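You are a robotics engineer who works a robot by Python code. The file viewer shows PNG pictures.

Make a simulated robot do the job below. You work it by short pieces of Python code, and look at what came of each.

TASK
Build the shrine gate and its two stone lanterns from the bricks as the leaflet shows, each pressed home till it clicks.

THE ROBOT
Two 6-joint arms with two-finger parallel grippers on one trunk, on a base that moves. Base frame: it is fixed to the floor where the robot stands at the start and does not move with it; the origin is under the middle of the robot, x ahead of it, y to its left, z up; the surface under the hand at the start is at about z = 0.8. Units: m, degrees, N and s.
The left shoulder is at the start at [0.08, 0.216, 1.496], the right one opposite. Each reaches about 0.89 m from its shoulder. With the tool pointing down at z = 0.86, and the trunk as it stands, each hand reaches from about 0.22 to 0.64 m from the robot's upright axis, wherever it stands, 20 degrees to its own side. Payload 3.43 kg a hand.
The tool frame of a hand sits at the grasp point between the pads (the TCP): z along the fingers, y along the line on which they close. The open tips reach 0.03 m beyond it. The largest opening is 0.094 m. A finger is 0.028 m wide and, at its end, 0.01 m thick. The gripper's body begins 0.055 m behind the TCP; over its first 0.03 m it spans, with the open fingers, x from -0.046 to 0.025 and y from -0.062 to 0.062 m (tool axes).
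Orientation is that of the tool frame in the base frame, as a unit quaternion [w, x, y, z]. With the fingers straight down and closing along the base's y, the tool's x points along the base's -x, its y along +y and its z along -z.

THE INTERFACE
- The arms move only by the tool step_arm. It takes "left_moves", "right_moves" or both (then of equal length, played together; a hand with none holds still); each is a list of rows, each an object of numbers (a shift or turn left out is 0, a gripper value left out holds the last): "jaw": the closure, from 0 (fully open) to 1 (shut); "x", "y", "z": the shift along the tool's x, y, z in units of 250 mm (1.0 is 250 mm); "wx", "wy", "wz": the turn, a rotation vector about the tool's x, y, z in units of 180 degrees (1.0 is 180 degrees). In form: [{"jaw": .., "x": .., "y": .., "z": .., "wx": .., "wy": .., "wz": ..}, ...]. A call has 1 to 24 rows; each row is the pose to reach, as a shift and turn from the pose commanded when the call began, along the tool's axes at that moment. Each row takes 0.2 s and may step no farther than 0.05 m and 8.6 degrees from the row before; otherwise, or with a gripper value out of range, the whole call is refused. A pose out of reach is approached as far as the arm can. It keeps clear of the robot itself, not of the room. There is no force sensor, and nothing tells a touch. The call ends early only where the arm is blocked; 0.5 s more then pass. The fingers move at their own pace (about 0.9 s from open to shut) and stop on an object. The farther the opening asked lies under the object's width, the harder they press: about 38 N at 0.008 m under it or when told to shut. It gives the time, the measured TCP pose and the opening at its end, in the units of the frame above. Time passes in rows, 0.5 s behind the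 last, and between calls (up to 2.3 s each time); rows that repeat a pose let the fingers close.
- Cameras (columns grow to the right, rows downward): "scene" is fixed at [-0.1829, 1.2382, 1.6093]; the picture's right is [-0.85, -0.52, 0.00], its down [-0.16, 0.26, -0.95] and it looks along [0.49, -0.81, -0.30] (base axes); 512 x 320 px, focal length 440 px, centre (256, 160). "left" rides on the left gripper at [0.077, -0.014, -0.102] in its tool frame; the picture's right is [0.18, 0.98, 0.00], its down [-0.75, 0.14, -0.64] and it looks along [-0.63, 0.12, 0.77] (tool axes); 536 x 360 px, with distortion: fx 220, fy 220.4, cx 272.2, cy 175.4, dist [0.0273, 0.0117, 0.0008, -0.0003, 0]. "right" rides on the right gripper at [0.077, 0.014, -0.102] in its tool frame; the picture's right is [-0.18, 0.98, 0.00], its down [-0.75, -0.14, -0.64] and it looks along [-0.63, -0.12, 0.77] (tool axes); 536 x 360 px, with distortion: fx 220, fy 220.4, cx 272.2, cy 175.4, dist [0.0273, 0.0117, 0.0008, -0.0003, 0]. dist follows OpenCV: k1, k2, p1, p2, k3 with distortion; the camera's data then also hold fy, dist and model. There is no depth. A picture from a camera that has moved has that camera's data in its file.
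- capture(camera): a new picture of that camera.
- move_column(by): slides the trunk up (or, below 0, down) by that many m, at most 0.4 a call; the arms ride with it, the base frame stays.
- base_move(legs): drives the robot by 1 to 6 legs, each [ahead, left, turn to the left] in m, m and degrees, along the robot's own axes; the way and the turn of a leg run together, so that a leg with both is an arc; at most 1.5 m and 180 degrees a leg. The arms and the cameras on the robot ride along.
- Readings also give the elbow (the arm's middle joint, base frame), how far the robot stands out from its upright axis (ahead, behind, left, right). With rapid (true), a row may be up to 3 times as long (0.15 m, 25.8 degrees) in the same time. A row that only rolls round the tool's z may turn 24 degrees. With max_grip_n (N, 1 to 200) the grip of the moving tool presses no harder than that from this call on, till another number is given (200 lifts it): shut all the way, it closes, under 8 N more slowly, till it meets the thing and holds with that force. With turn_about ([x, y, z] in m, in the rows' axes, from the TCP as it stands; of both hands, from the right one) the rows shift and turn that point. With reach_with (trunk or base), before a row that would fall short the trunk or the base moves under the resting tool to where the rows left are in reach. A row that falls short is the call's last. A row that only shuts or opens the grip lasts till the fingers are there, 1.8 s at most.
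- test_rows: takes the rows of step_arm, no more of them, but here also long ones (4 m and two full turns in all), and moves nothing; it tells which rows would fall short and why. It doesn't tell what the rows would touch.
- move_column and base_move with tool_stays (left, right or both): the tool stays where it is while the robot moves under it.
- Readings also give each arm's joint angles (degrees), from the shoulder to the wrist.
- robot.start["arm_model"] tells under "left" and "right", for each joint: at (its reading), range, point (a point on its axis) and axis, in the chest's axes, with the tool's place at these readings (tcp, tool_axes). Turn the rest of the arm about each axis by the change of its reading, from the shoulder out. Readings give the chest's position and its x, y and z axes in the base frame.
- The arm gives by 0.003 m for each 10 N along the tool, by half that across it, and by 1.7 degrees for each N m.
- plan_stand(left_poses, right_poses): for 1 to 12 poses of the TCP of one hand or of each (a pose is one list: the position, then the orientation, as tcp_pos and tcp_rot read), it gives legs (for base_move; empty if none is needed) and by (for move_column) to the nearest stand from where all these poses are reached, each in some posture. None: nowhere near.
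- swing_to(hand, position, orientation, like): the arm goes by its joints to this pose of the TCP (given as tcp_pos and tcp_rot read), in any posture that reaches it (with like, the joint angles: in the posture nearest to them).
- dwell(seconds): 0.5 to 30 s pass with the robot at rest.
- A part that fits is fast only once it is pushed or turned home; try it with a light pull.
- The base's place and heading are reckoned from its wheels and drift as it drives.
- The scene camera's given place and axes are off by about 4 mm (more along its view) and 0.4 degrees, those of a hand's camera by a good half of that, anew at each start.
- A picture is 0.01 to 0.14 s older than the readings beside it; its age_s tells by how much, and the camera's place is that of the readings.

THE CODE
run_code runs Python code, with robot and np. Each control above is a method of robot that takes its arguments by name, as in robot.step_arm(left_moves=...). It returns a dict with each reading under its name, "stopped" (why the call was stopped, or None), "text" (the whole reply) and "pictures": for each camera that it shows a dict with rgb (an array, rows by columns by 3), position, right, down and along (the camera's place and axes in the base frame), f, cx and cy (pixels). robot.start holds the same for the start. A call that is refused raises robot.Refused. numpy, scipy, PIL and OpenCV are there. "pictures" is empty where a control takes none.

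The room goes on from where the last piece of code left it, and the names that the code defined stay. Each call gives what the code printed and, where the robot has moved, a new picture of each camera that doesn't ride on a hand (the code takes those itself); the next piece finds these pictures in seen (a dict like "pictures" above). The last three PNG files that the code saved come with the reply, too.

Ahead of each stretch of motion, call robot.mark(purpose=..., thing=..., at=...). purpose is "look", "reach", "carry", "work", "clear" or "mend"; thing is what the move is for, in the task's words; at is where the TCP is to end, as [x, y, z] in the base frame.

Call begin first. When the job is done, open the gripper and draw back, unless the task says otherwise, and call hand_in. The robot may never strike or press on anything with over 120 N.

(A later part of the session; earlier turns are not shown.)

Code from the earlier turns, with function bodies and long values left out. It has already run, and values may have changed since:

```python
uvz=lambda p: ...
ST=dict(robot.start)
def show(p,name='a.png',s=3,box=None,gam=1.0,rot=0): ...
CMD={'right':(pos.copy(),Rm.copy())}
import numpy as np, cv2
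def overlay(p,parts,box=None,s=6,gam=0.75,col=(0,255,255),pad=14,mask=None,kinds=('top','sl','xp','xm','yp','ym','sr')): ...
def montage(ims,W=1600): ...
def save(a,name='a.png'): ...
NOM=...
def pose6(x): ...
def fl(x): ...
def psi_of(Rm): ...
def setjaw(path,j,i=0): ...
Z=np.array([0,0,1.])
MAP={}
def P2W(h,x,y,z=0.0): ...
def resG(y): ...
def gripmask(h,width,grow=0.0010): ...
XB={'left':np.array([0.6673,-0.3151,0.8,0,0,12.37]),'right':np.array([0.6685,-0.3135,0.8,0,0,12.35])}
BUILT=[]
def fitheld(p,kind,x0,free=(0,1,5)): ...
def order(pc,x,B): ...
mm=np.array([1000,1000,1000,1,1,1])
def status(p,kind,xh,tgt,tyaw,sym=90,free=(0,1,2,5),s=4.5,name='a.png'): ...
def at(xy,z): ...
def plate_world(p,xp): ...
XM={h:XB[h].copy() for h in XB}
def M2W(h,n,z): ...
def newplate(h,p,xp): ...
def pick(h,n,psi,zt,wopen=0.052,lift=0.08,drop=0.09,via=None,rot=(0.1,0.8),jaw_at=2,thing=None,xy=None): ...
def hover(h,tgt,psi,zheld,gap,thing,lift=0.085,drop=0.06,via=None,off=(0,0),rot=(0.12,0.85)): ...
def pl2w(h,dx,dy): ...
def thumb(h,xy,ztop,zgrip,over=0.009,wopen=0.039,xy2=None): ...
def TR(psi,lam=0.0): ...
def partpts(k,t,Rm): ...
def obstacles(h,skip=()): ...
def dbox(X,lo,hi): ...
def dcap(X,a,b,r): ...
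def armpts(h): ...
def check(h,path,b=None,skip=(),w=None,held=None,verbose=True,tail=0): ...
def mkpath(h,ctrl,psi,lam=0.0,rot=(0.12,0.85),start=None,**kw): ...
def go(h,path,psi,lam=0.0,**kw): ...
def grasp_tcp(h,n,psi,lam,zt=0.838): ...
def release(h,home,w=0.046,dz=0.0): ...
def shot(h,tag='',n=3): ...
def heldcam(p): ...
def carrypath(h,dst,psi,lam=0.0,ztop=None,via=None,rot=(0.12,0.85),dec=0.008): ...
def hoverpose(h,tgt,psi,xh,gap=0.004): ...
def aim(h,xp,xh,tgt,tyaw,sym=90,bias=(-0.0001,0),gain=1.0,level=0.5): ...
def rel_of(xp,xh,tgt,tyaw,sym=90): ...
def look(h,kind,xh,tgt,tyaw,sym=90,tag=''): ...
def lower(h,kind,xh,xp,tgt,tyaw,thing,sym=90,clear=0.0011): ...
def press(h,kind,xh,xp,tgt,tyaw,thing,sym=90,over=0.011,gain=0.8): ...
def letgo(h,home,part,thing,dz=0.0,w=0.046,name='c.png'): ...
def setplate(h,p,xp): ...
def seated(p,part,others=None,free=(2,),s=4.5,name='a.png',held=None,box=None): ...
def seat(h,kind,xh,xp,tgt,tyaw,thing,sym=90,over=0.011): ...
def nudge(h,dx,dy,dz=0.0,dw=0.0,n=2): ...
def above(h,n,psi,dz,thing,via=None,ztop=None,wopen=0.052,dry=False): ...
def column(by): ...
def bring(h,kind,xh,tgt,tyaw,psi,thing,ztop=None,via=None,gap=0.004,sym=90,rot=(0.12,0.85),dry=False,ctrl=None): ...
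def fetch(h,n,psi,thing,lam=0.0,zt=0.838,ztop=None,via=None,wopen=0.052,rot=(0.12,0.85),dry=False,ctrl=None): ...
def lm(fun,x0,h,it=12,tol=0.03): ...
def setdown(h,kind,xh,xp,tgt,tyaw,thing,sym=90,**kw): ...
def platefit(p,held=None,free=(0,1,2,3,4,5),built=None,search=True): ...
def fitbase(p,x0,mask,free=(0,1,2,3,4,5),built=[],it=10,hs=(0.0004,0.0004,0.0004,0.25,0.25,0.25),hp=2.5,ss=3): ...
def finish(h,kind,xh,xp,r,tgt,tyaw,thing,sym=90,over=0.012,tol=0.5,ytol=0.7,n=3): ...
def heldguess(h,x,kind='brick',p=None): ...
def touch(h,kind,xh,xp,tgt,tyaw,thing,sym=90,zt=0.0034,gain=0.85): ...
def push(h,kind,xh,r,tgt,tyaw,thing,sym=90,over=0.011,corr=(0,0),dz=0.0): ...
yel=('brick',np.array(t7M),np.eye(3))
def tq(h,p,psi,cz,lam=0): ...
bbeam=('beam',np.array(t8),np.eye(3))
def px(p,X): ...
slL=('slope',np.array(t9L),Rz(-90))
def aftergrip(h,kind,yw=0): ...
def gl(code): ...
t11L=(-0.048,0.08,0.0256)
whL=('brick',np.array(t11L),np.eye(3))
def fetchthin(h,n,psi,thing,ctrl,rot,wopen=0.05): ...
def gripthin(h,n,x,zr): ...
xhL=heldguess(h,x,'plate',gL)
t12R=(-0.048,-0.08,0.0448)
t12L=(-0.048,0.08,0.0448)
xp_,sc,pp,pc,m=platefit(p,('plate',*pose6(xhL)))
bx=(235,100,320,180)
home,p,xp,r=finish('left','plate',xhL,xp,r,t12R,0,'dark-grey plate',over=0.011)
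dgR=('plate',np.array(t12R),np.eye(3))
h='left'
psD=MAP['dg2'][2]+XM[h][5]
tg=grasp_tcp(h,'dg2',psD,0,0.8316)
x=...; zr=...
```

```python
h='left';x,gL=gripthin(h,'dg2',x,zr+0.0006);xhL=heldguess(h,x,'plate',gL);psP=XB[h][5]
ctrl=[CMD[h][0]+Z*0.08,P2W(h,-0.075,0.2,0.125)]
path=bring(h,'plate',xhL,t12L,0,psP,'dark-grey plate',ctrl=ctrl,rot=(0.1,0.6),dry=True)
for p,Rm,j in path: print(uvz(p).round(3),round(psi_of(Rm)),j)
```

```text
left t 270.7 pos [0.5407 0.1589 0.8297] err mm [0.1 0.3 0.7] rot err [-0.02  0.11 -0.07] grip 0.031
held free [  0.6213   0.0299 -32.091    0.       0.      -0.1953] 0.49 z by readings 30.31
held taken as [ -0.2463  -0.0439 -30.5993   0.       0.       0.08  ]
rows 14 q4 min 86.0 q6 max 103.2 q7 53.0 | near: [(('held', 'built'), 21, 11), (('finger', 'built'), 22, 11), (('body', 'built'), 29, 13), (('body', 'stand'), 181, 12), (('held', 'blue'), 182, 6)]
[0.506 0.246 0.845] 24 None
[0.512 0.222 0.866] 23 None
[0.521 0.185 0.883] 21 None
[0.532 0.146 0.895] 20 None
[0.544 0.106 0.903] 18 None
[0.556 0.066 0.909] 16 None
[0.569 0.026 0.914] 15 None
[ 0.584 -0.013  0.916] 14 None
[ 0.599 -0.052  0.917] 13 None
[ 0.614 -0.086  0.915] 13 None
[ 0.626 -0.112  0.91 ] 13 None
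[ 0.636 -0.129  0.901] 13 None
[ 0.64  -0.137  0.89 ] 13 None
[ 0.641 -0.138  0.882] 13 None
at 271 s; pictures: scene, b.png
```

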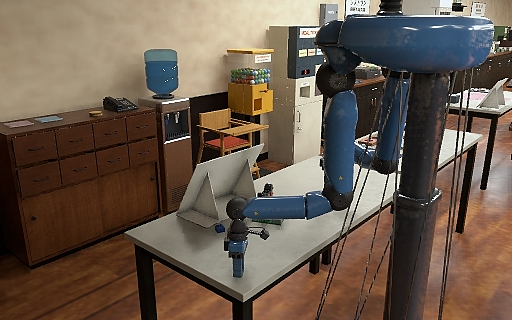

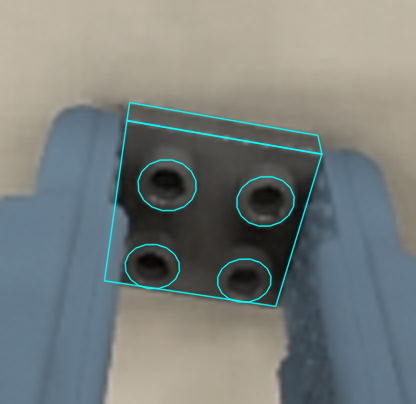

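```python
x0=xhL.copy();x0[0]=0.0;x0[2]=-0.031;xhL=fitheld(gL,'plate',x0)[0];xhL[5]=0.0;print(xhL*mm)
p,xp,r,xf=bring('left','plate',xhL,t12L,0,psP,'dark-grey plate',ctrl=ctrl,rot=(0.1,0.6))
xp,sc,pp,pc,m=platefit(p,('plate',*pose6(xhL)));print(rel_of(xp,xhL,t12L,0,90))
t_,R_=pose6(xp)
save(overlay(pc,[('brick',t_+R_@np.array(t11L),R_),('plate',*pose6(xhL))],box=(0,40,436,340),s=3.4))
a=overlay(heldcam(gL),[('plate',*pose6(xhL))],box=bx,s=8,gam=0.6);b=overlay(heldcam(p),[('plate',*pose6(xhL))],box=bx,s=8,gam=0.6)
save(montage([a,b]),'b.png')
```

```text
[ -0.0316  -0.0773 -31.       0.       0.       0.    ]
rows 14 q4 min 86.0 q6 max 103.2 q7 53.0 | near: [(('held', 'built'), 21, 11), (('finger', 'built'), 22, 11), (('body', 'built'), 29, 13), (('body', 'stand'), 181, 12), (('held', 'blue'), 182, 6)]
left t 274.0 pos [ 0.607  -0.2454  0.8826] err mm [-0.   1.4 -0.1] rot err [ 0.01 -0.11  0.21] grip 0.031
held over plate [  0.9113  -0.0058 -32.6953   0.       0.      -0.5919] 0.73 before [ -0.0316  -0.0773 -31.       0.       0.       0.    ]
hover rel mm [0.64 0.29 5.15] yaw -0.38 tilt [-0.12  0.39] fit 0.37 plate [ 0.6715 -0.3142  0.7999 13.3417]
(array([-0.3433,  0.2069,  6.9747]), np.float64(0.20172895934747714))
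at 274 s; pictures: scene, a.png, b.png
```

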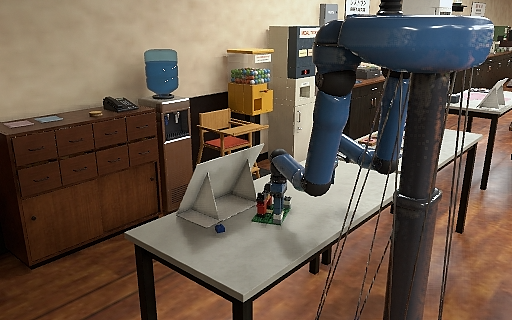

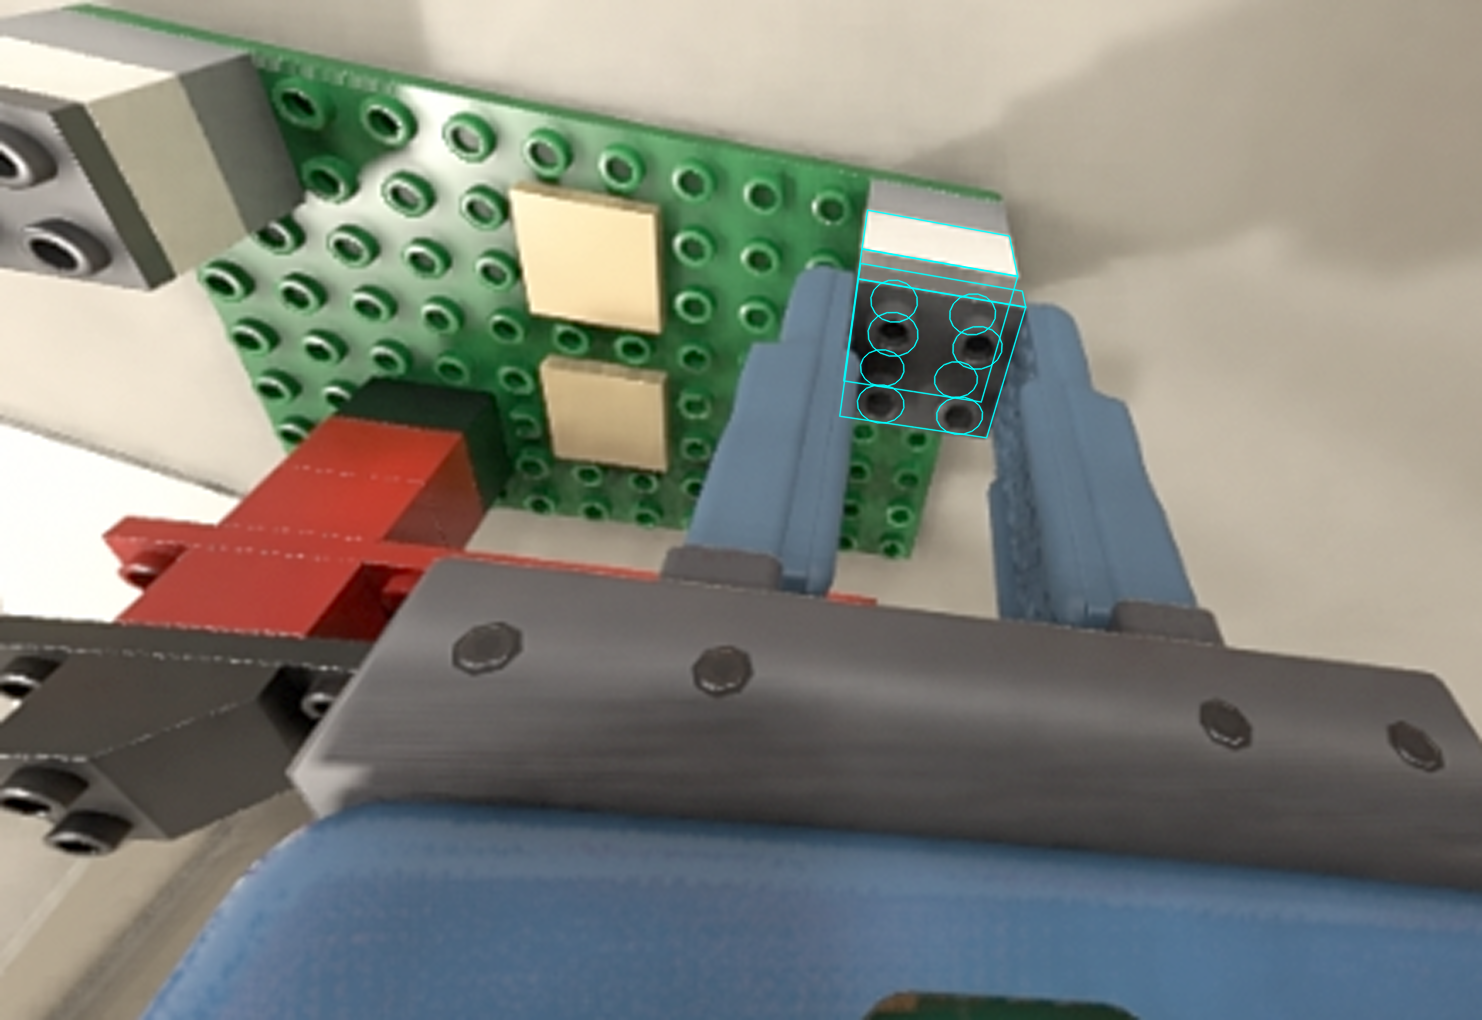

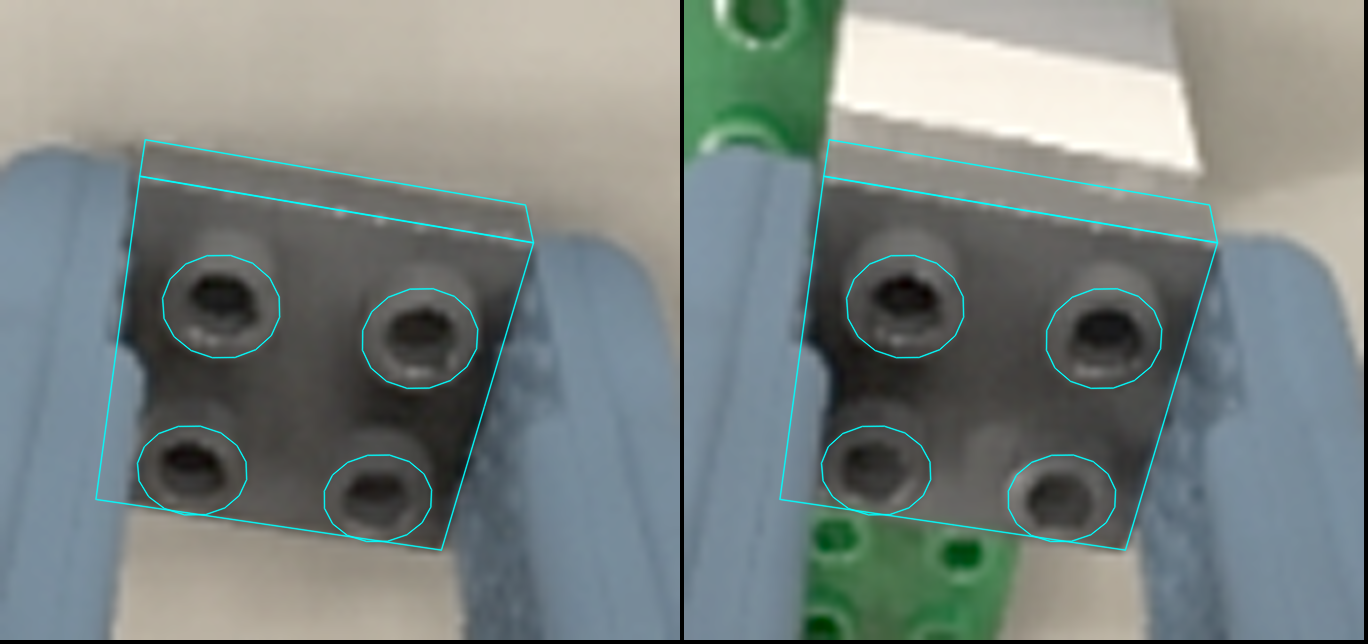

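```python
xhL[1]=-0.00022
home,p,xp,r=touch('left','plate',xhL,xp,t12L,0,'dark-grey plate',gain=0.9,zt=0.0038)
home,p,xp,r=finish('left','plate',xhL,xp,r,t12L,0,'dark-grey plate',over=0.011)
if p is not None: show(p,'c.png',8,box=bx,gam=0.6)
```

```text
shift mm [ 0.6414 -0.0032 -6.972 ] turn -0.18 tilt [-0.17  0.42]
left t 274.8 pos [ 0.6071 -0.2455  0.8802] err mm [-0.6  1.3  0.7] rot err [ 0.13 -0.1  -0.19] grip 0.031
touch rel mm [0.07 0.43 4.27] yaw -0.3 tilt [-0.19  0.39] fit 0.38 plate [ 0.6725 -0.3133  0.8    13.3543]
   error [-0.28  0.48] -0.3
left t 275.3 pos [ 0.6072 -0.2456  0.8804] err mm [-0.8  1.5  0.9] rot err [ 0.13 -0.1  -0.19] grip 0.031
slid rel mm [0.09 0.32 4.71] yaw -0.28 tilt [-0.22  0.37] fit 0.38 plate [ 0.6725 -0.3133  0.7999 13.3382]
   error [-0.46  0.37] -0.28
left t 276.0 pos [ 0.6078 -0.2466  0.8804] err mm [-0.6  0.7  1.4] rot err [ 0.13 -0.1  -0.19] grip 0.031
slid rel mm [ 0.69 -0.74  3.73] yaw -0.32 tilt [-0.15  0.43] fit 0.38 plate [ 0.672  -0.3135  0.7995 13.2733]
   error [ 0.22 -0.69] -0.32
left t 276.5 pos [ 0.6082 -0.2462  0.8796] err mm [0.1 0.6 0.6] rot err [ 0.13 -0.1  -0.19] grip 0.031
slid rel mm [0.33 0.09 3.66] yaw -0.3 tilt [-0.17  0.43] fit 0.38 plate [ 0.6731 -0.3124  0.7997 13.4036]
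   error [-0.17  0.14] -0.3
left t 277.7 pos [ 0.6076 -0.2447  0.874 ] err mm [-0.6  2.1  9.9] rot err [ 0.14 -0.21 -0.08] grip 0.031
pressed rel mm [ 0.29 -0.09 -1.05] yaw -0.15 tilt [-0.14  0.59] fit 0.39 plate [ 0.6704 -0.3131  0.8008 13.2432]
at 278 s; pictures: scene, a.png, c.png
```

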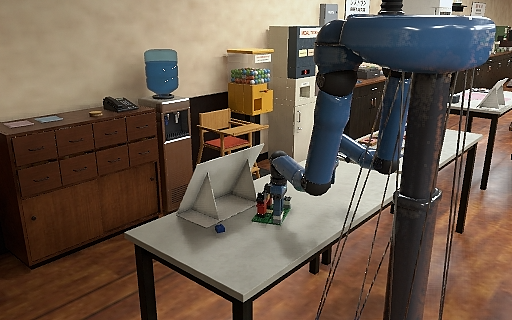

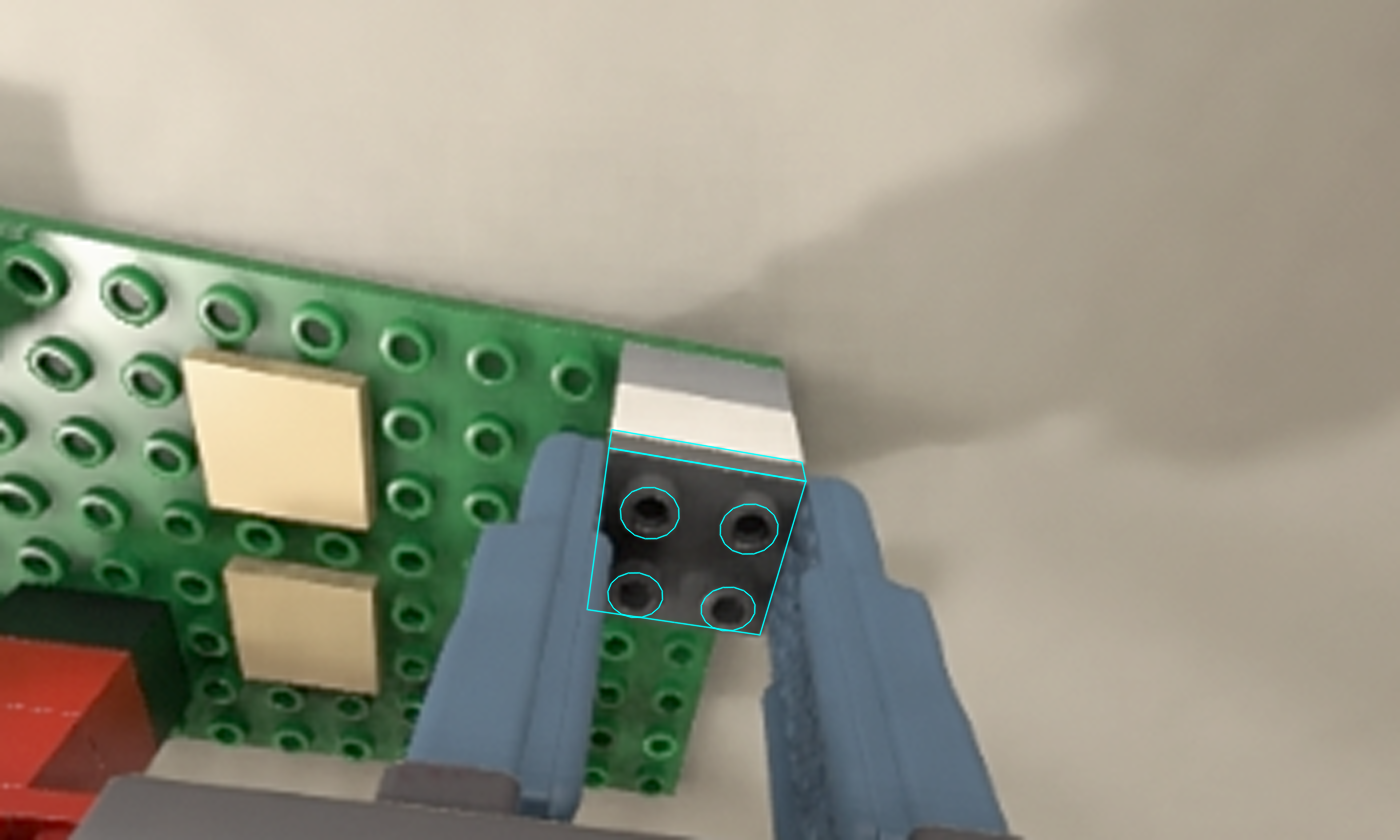

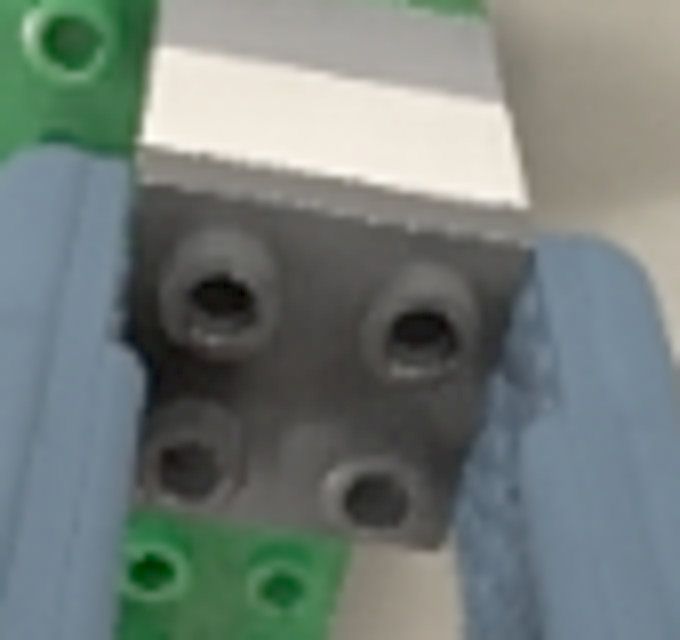

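```python
dgL=('plate',np.array(t12L),np.eye(3))
o=letgo('left',home,dgL,'dark-grey plate',dz=0.0)
def vis_search():
    h='left';tc,Rc=NOM[h];m=gripmask(h,0.046)
    KK=np.array([P2W(h,x,y,z) for x,y,z in [(0.016,0.08,0.096),(0.016,0.064,0.096),(0.016,0.032,0.096),(0.016,0.064,0.115),(0.016,0.0,0.0896),(0.016,0.0,0.07),(0.016,0.064,0.064),(0.016,0.064,0.006),(-0.064,0.096,0.0),(-0.032,0.096,0.05),(-0.064,0.096,0.05)]])
    out=[]
    for x in (-0.06,-0.09,-0.12):
      for y in (0.22,0.25,0.28):
        for z in (0.11,0.13):
          for ps in range(-20,35,5):
            Rm=TR(ps,0);c=P2W(h,x,y,z)+Rm@tc;D=(KK-c)@(Rm@Rc)
            if D[:,2].min()<0.03: continue
            rr=D[:,:2]/D[:,2:];r2=(rr**2).sum(1,keepdims=True);Q=rr*(1+0.0273*r2+0.0117*r2**2)*220+[272,175]
            ok=[bool(3<a<532 and 3<b<356 and not m[int(b),int(a)]) for a,b in Q]
            out.append((sum(ok),sum(ok[:4]),x,y,z,ps,''.join('01'[k] for k in ok)))
    out.sort(reverse=True);return out
for q_ in vis_search()[:10]: print(q_)
```

```text
left t 278.7 pos [ 0.6098 -0.2461  0.8755] err mm [1.6 0.7 0.4] rot err [ 0.14 -0.21 -0.08] grip 0.046
seated plate height over home mm 0.15 fit 0.39 | tcp in plate [-48.5  80.4  75.6] 0.39
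plate [ 0.6726 -0.3139 13.1304]
(10, 3, -0.06, 0.25, 0.13, 0, '01111111111')
(9, 4, -0.06, 0.25, 0.13, 5, '11110011111')
(9, 4, -0.06, 0.22, 0.13, 15, '11110011111')
(9, 4, -0.09, 0.25, 0.13, 10, '11110011111')
(9, 4, -0.09, 0.22, 0.13, 20, '11110011111')
(9, 3, -0.06, 0.28, 0.13, -5, '01110111111')
(9, 3, -0.06, 0.25, 0.11, 0, '01110111111')
(9, 3, -0.06, 0.22, 0.13, 10, '01110111111')
(9, 3, -0.09, 0.22, 0.13, 15, '01110111111')
(8, 3, -0.06, 0.28, 0.13, 0, '11010011111')
at 279 s; pictures: scene, c.png
```

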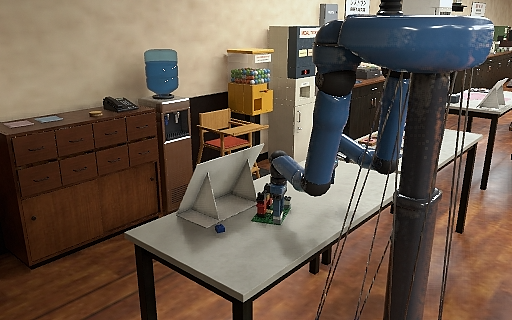

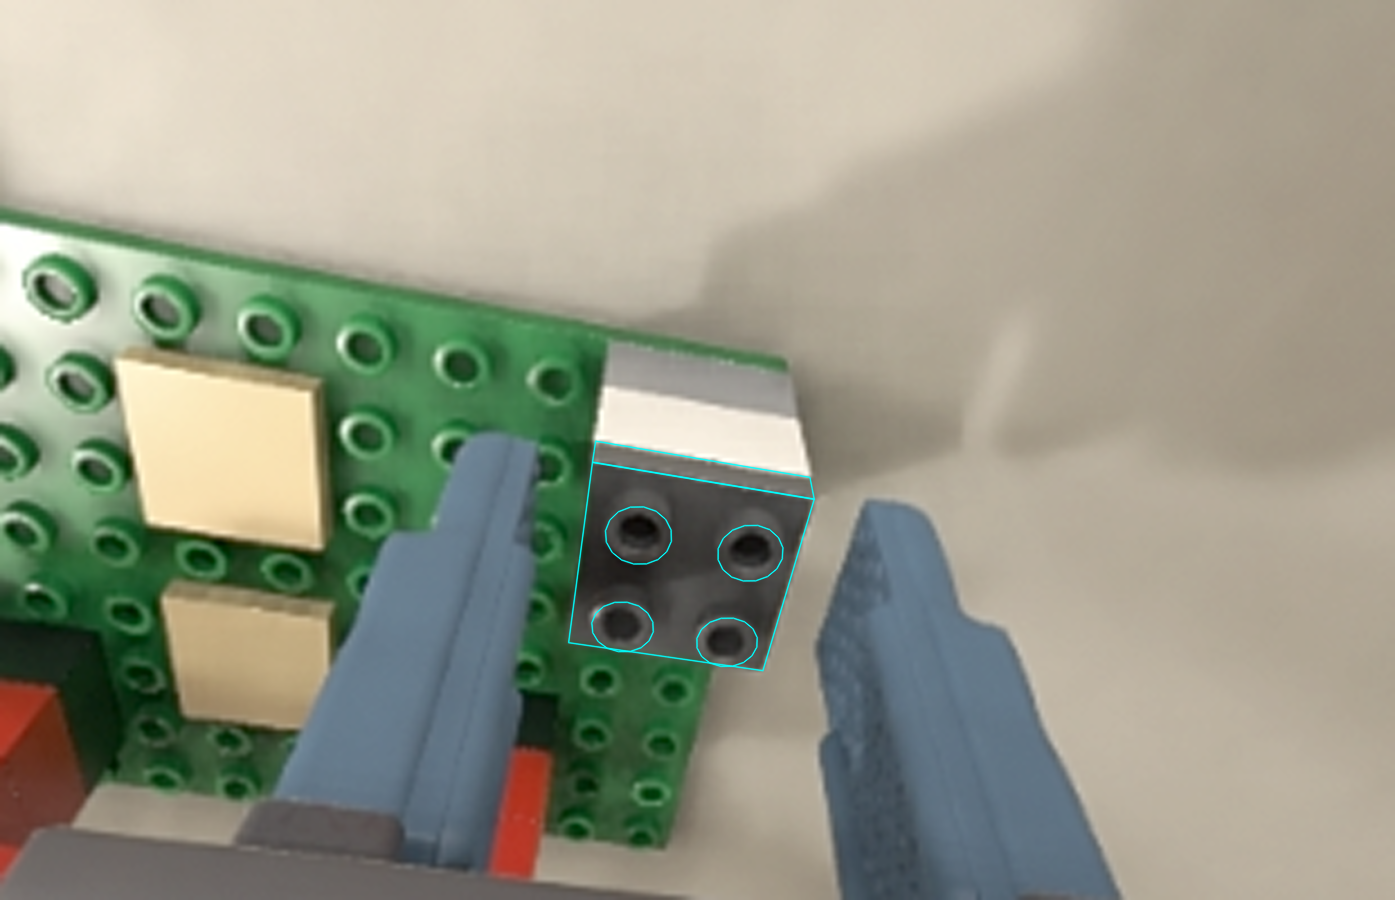

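```python
h='left';p0=CMD[h][0];dst=P2W(h,-0.06,0.25,0.14)
path=setjaw(mkpath(h,[p0,p0+Z*0.06,at(p0[:2]*0.6+dst[:2]*0.4,0.94),dst],3,0,(0.3,0.9),dec=0.016),0.0,2)
assert check(h,path)
robot.mark(purpose='clear',thing='dark-grey plate',at=fl(dst));go(h,path,3,0)
pl=shot('left','final');pr=shot('right','final')
show(pl,'a.png',6,box=(0,120,180,340),gam=0.65,rot=180);show(pr,'b.png',6,box=(370,120,536,320),gam=0.65,rot=180)
ps_=shot('scene','final') if False else None
print(ST['left_grip_width'],ST['right_grip_width'])
```

```text
rows 7 q4 min 87.0 q6 max 107.0 q7 23.0 | near: [(('finger', 'built'), 11, 0), (('body', 'built'), 35, 0), (('body', 'stand'), 180, 0), (('finger', 'blue'), 190, 3), (('arm', 'arm'), 195, 0)]
left t 280.5 pos [ 0.5573 -0.0821  0.9399] err mm [-0.1  2.  -0.1] rot err [-0.11 -0.12  0.21] grip 0.0941
0.0941 0.0465
at 281 s; pictures: scene, a.png, b.png
```

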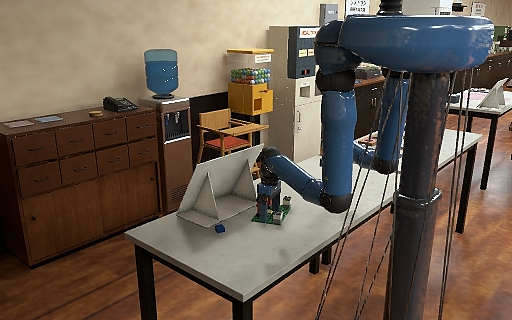

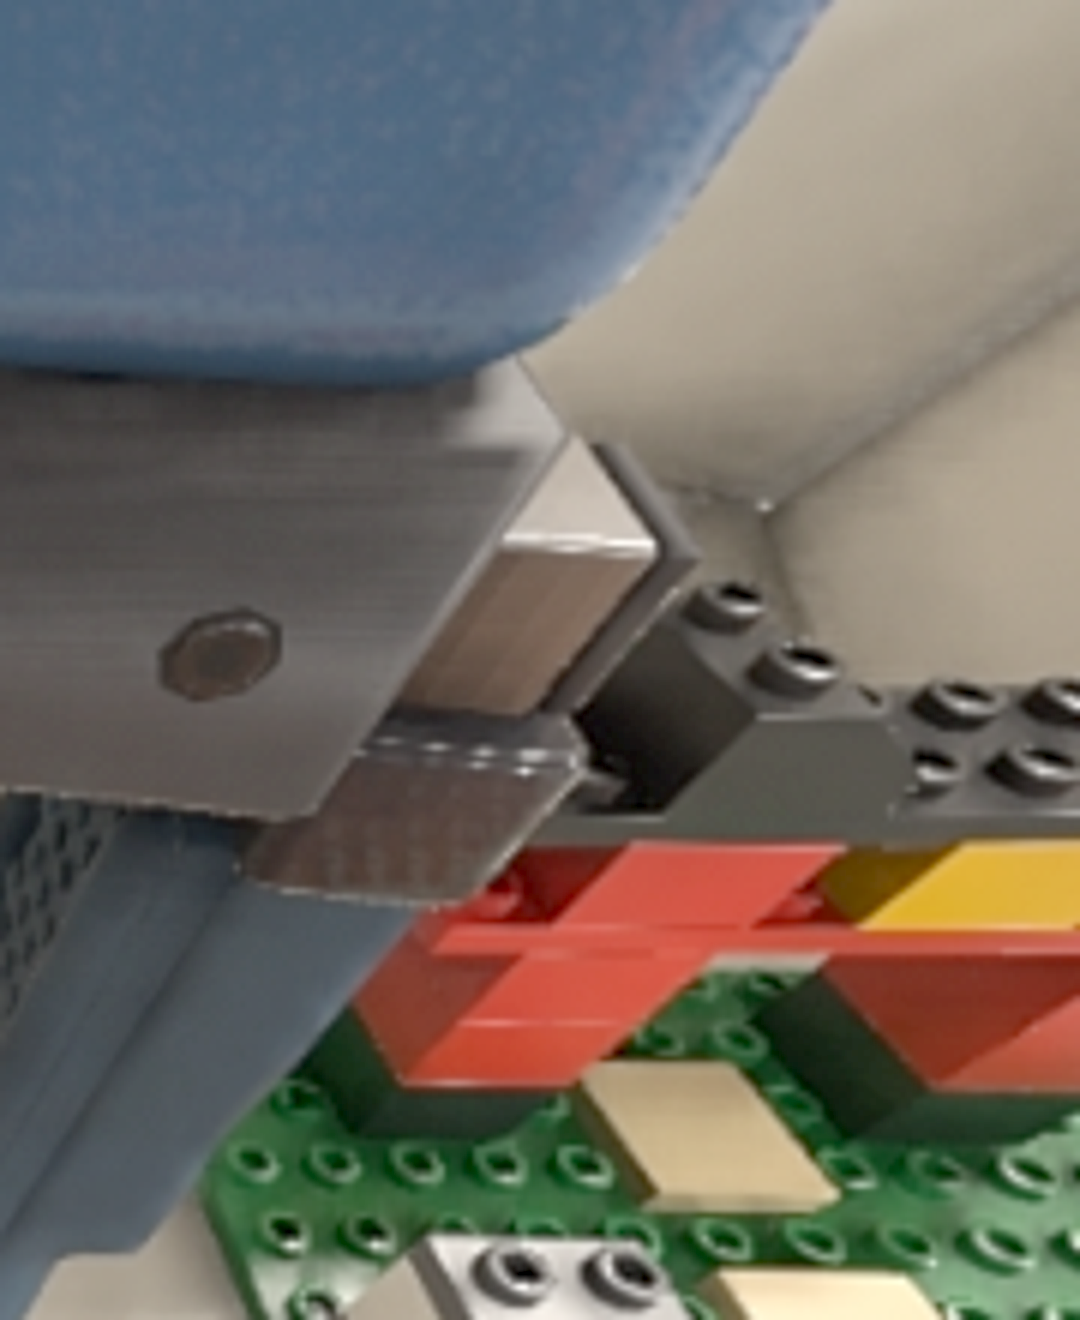

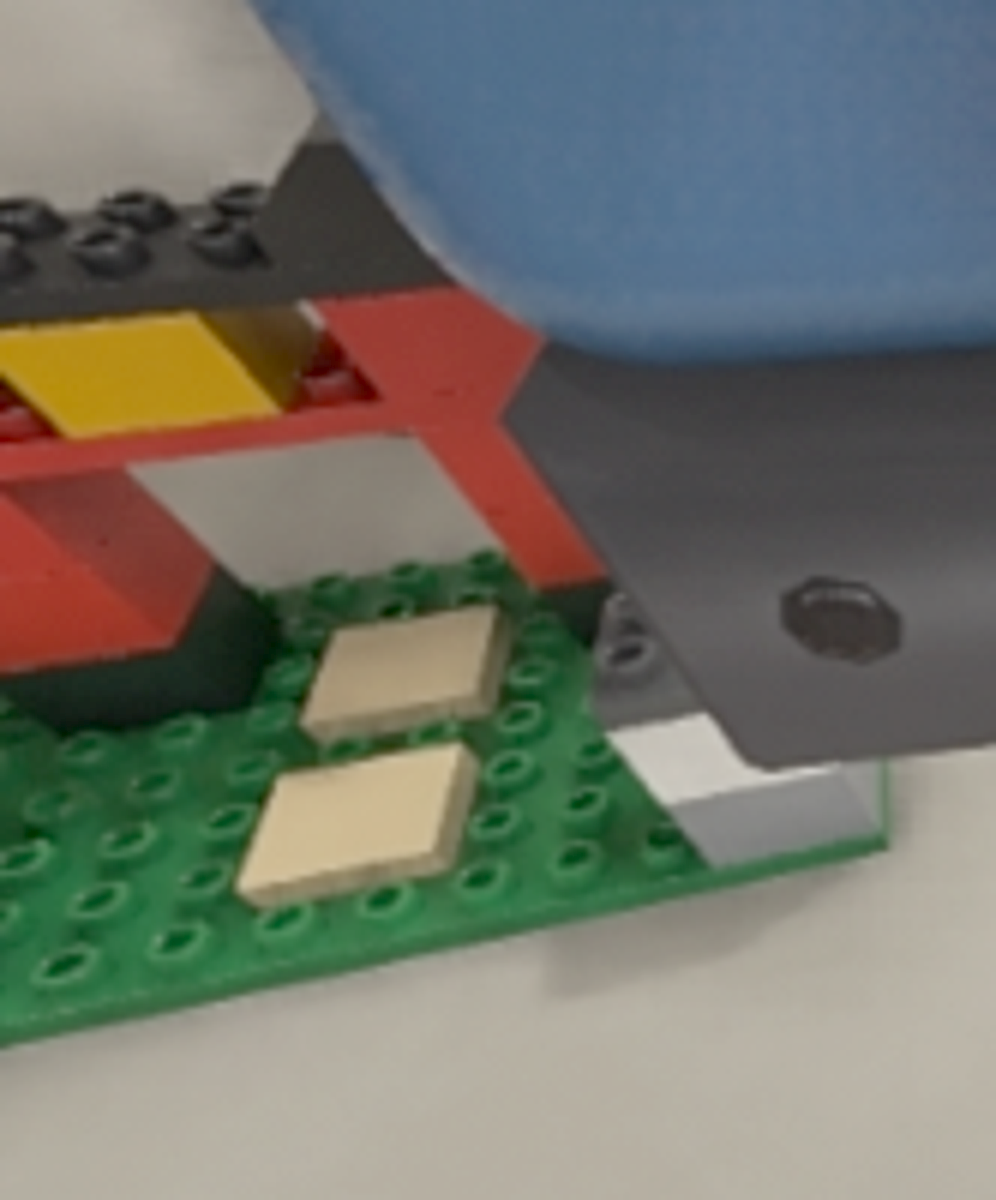

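```python
xp,sc,pp,pc,m=platefit(pl);print('fit',round(sc,2),plate_world(pl,xp)[[0,1,2,5]],len(BUILT),'parts')
for b in (slL,bbeam,yel,dgL,whL): seated(pl,b,name=None)
im=overlay(pc,[q for q in pp[1:] if q[0] in('slope','beam','plate','tile')],box=(0,50,190,300),s=5);save(im.rotate(180) if hasattr(im,'rotate') else im[::-1,::-1],'a.png')
show(pl,'b.png',2.5,rot=180,gam=0.8)
show(robot.capture(camera='scene')['pictures']['scene'],'c.png',7,box=(170,140,340,250))
```

```text
fit 0.29 [ 0.6713 -0.3139  0.8003 13.1156] 21 parts
seated slope height over home mm -0.07 fit 0.47 | tcp in plate [-60.  252.3 139. ] 0.29
seated beam height over home mm 0.26 fit 0.71 | tcp in plate [-60.  252.3 139. ] 0.29
seated brick height over home mm 1.35 fit 0.69 | tcp in plate [-60.  252.3 139. ] 0.29
seated plate height over home mm -0.08 fit 0.22 | tcp in plate [-60.  252.3 139. ] 0.29
seated brick height over home mm 4.02 fit 0.64 | tcp in plate [-60.  252.3 139. ] 0.29
at 281 s; pictures: a.png, b.png, c.png
```

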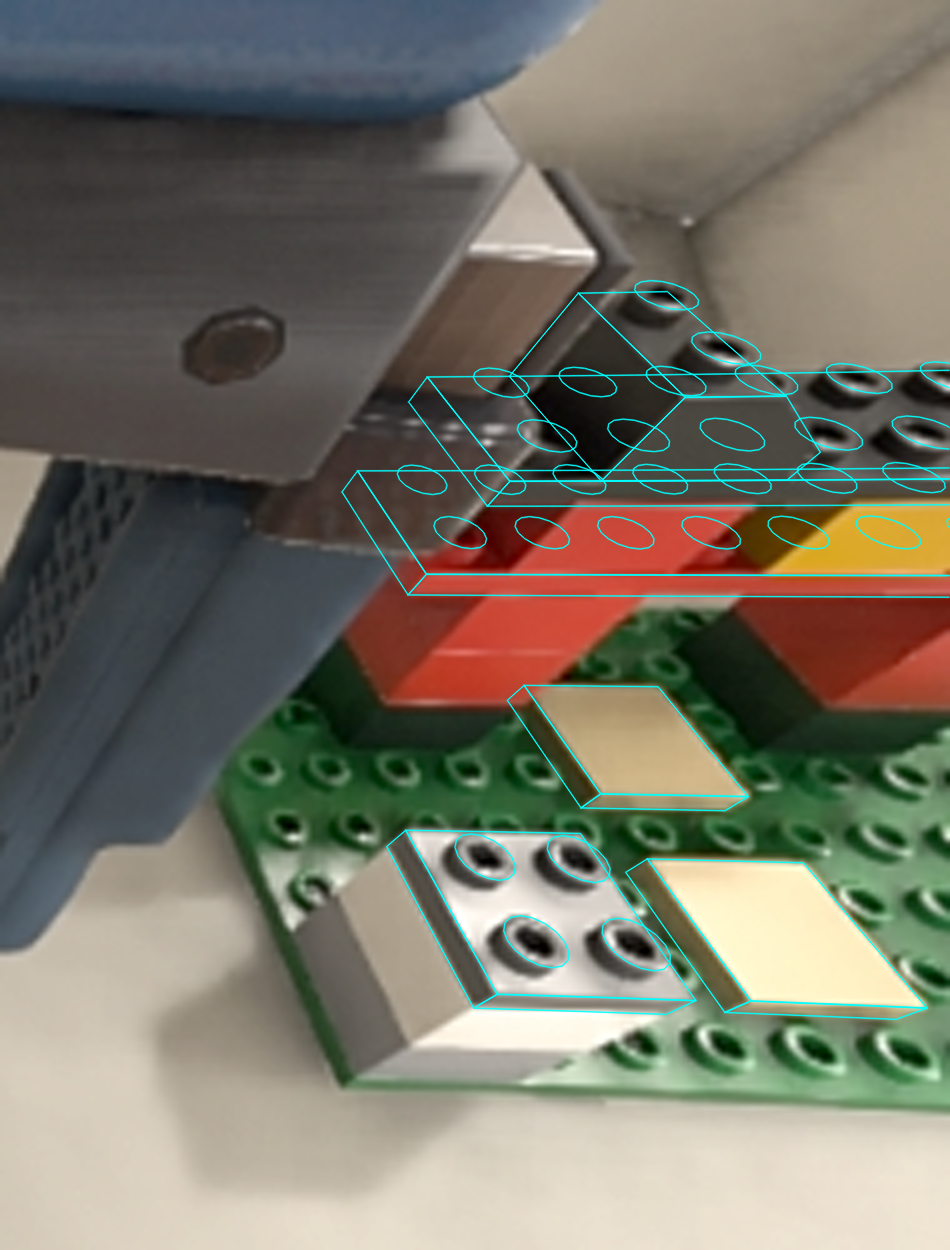

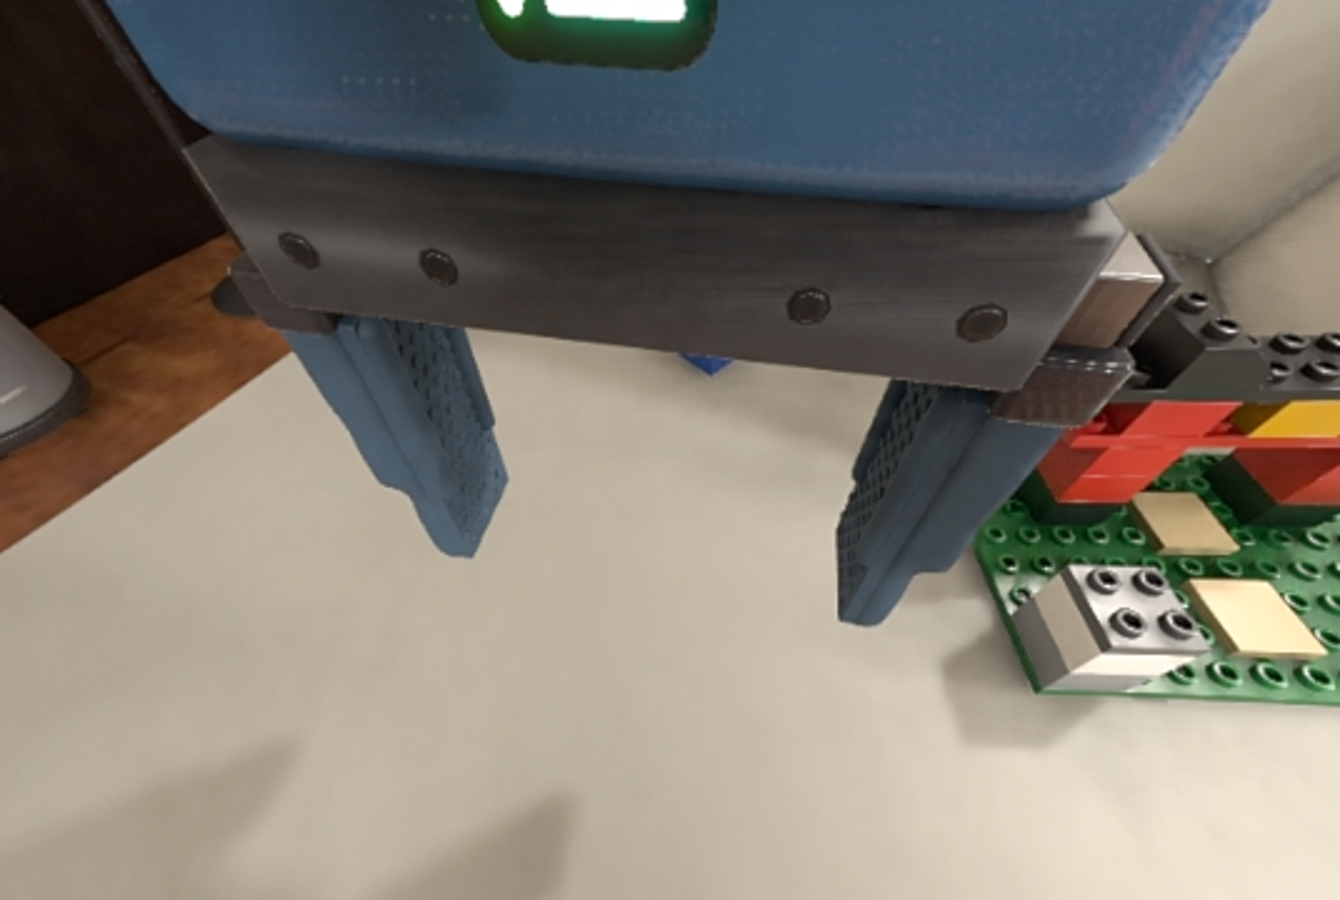

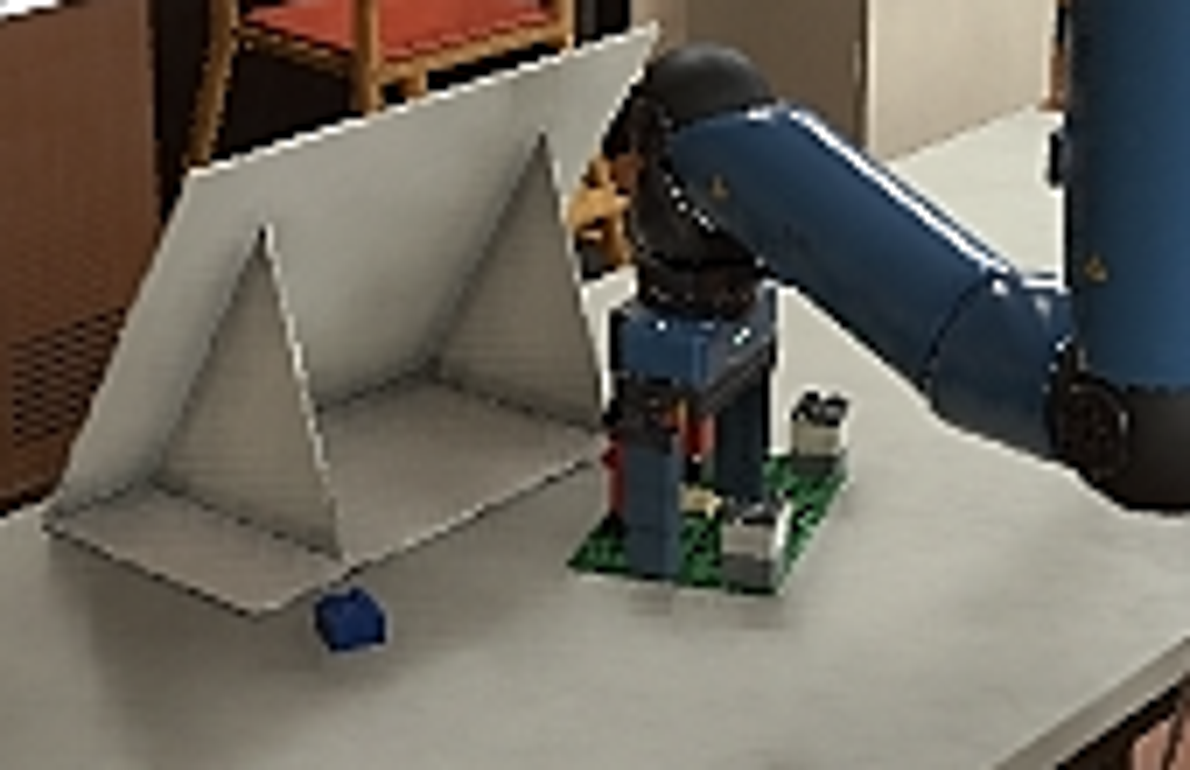

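Request:
hand_in()

```text
Handed in.
```

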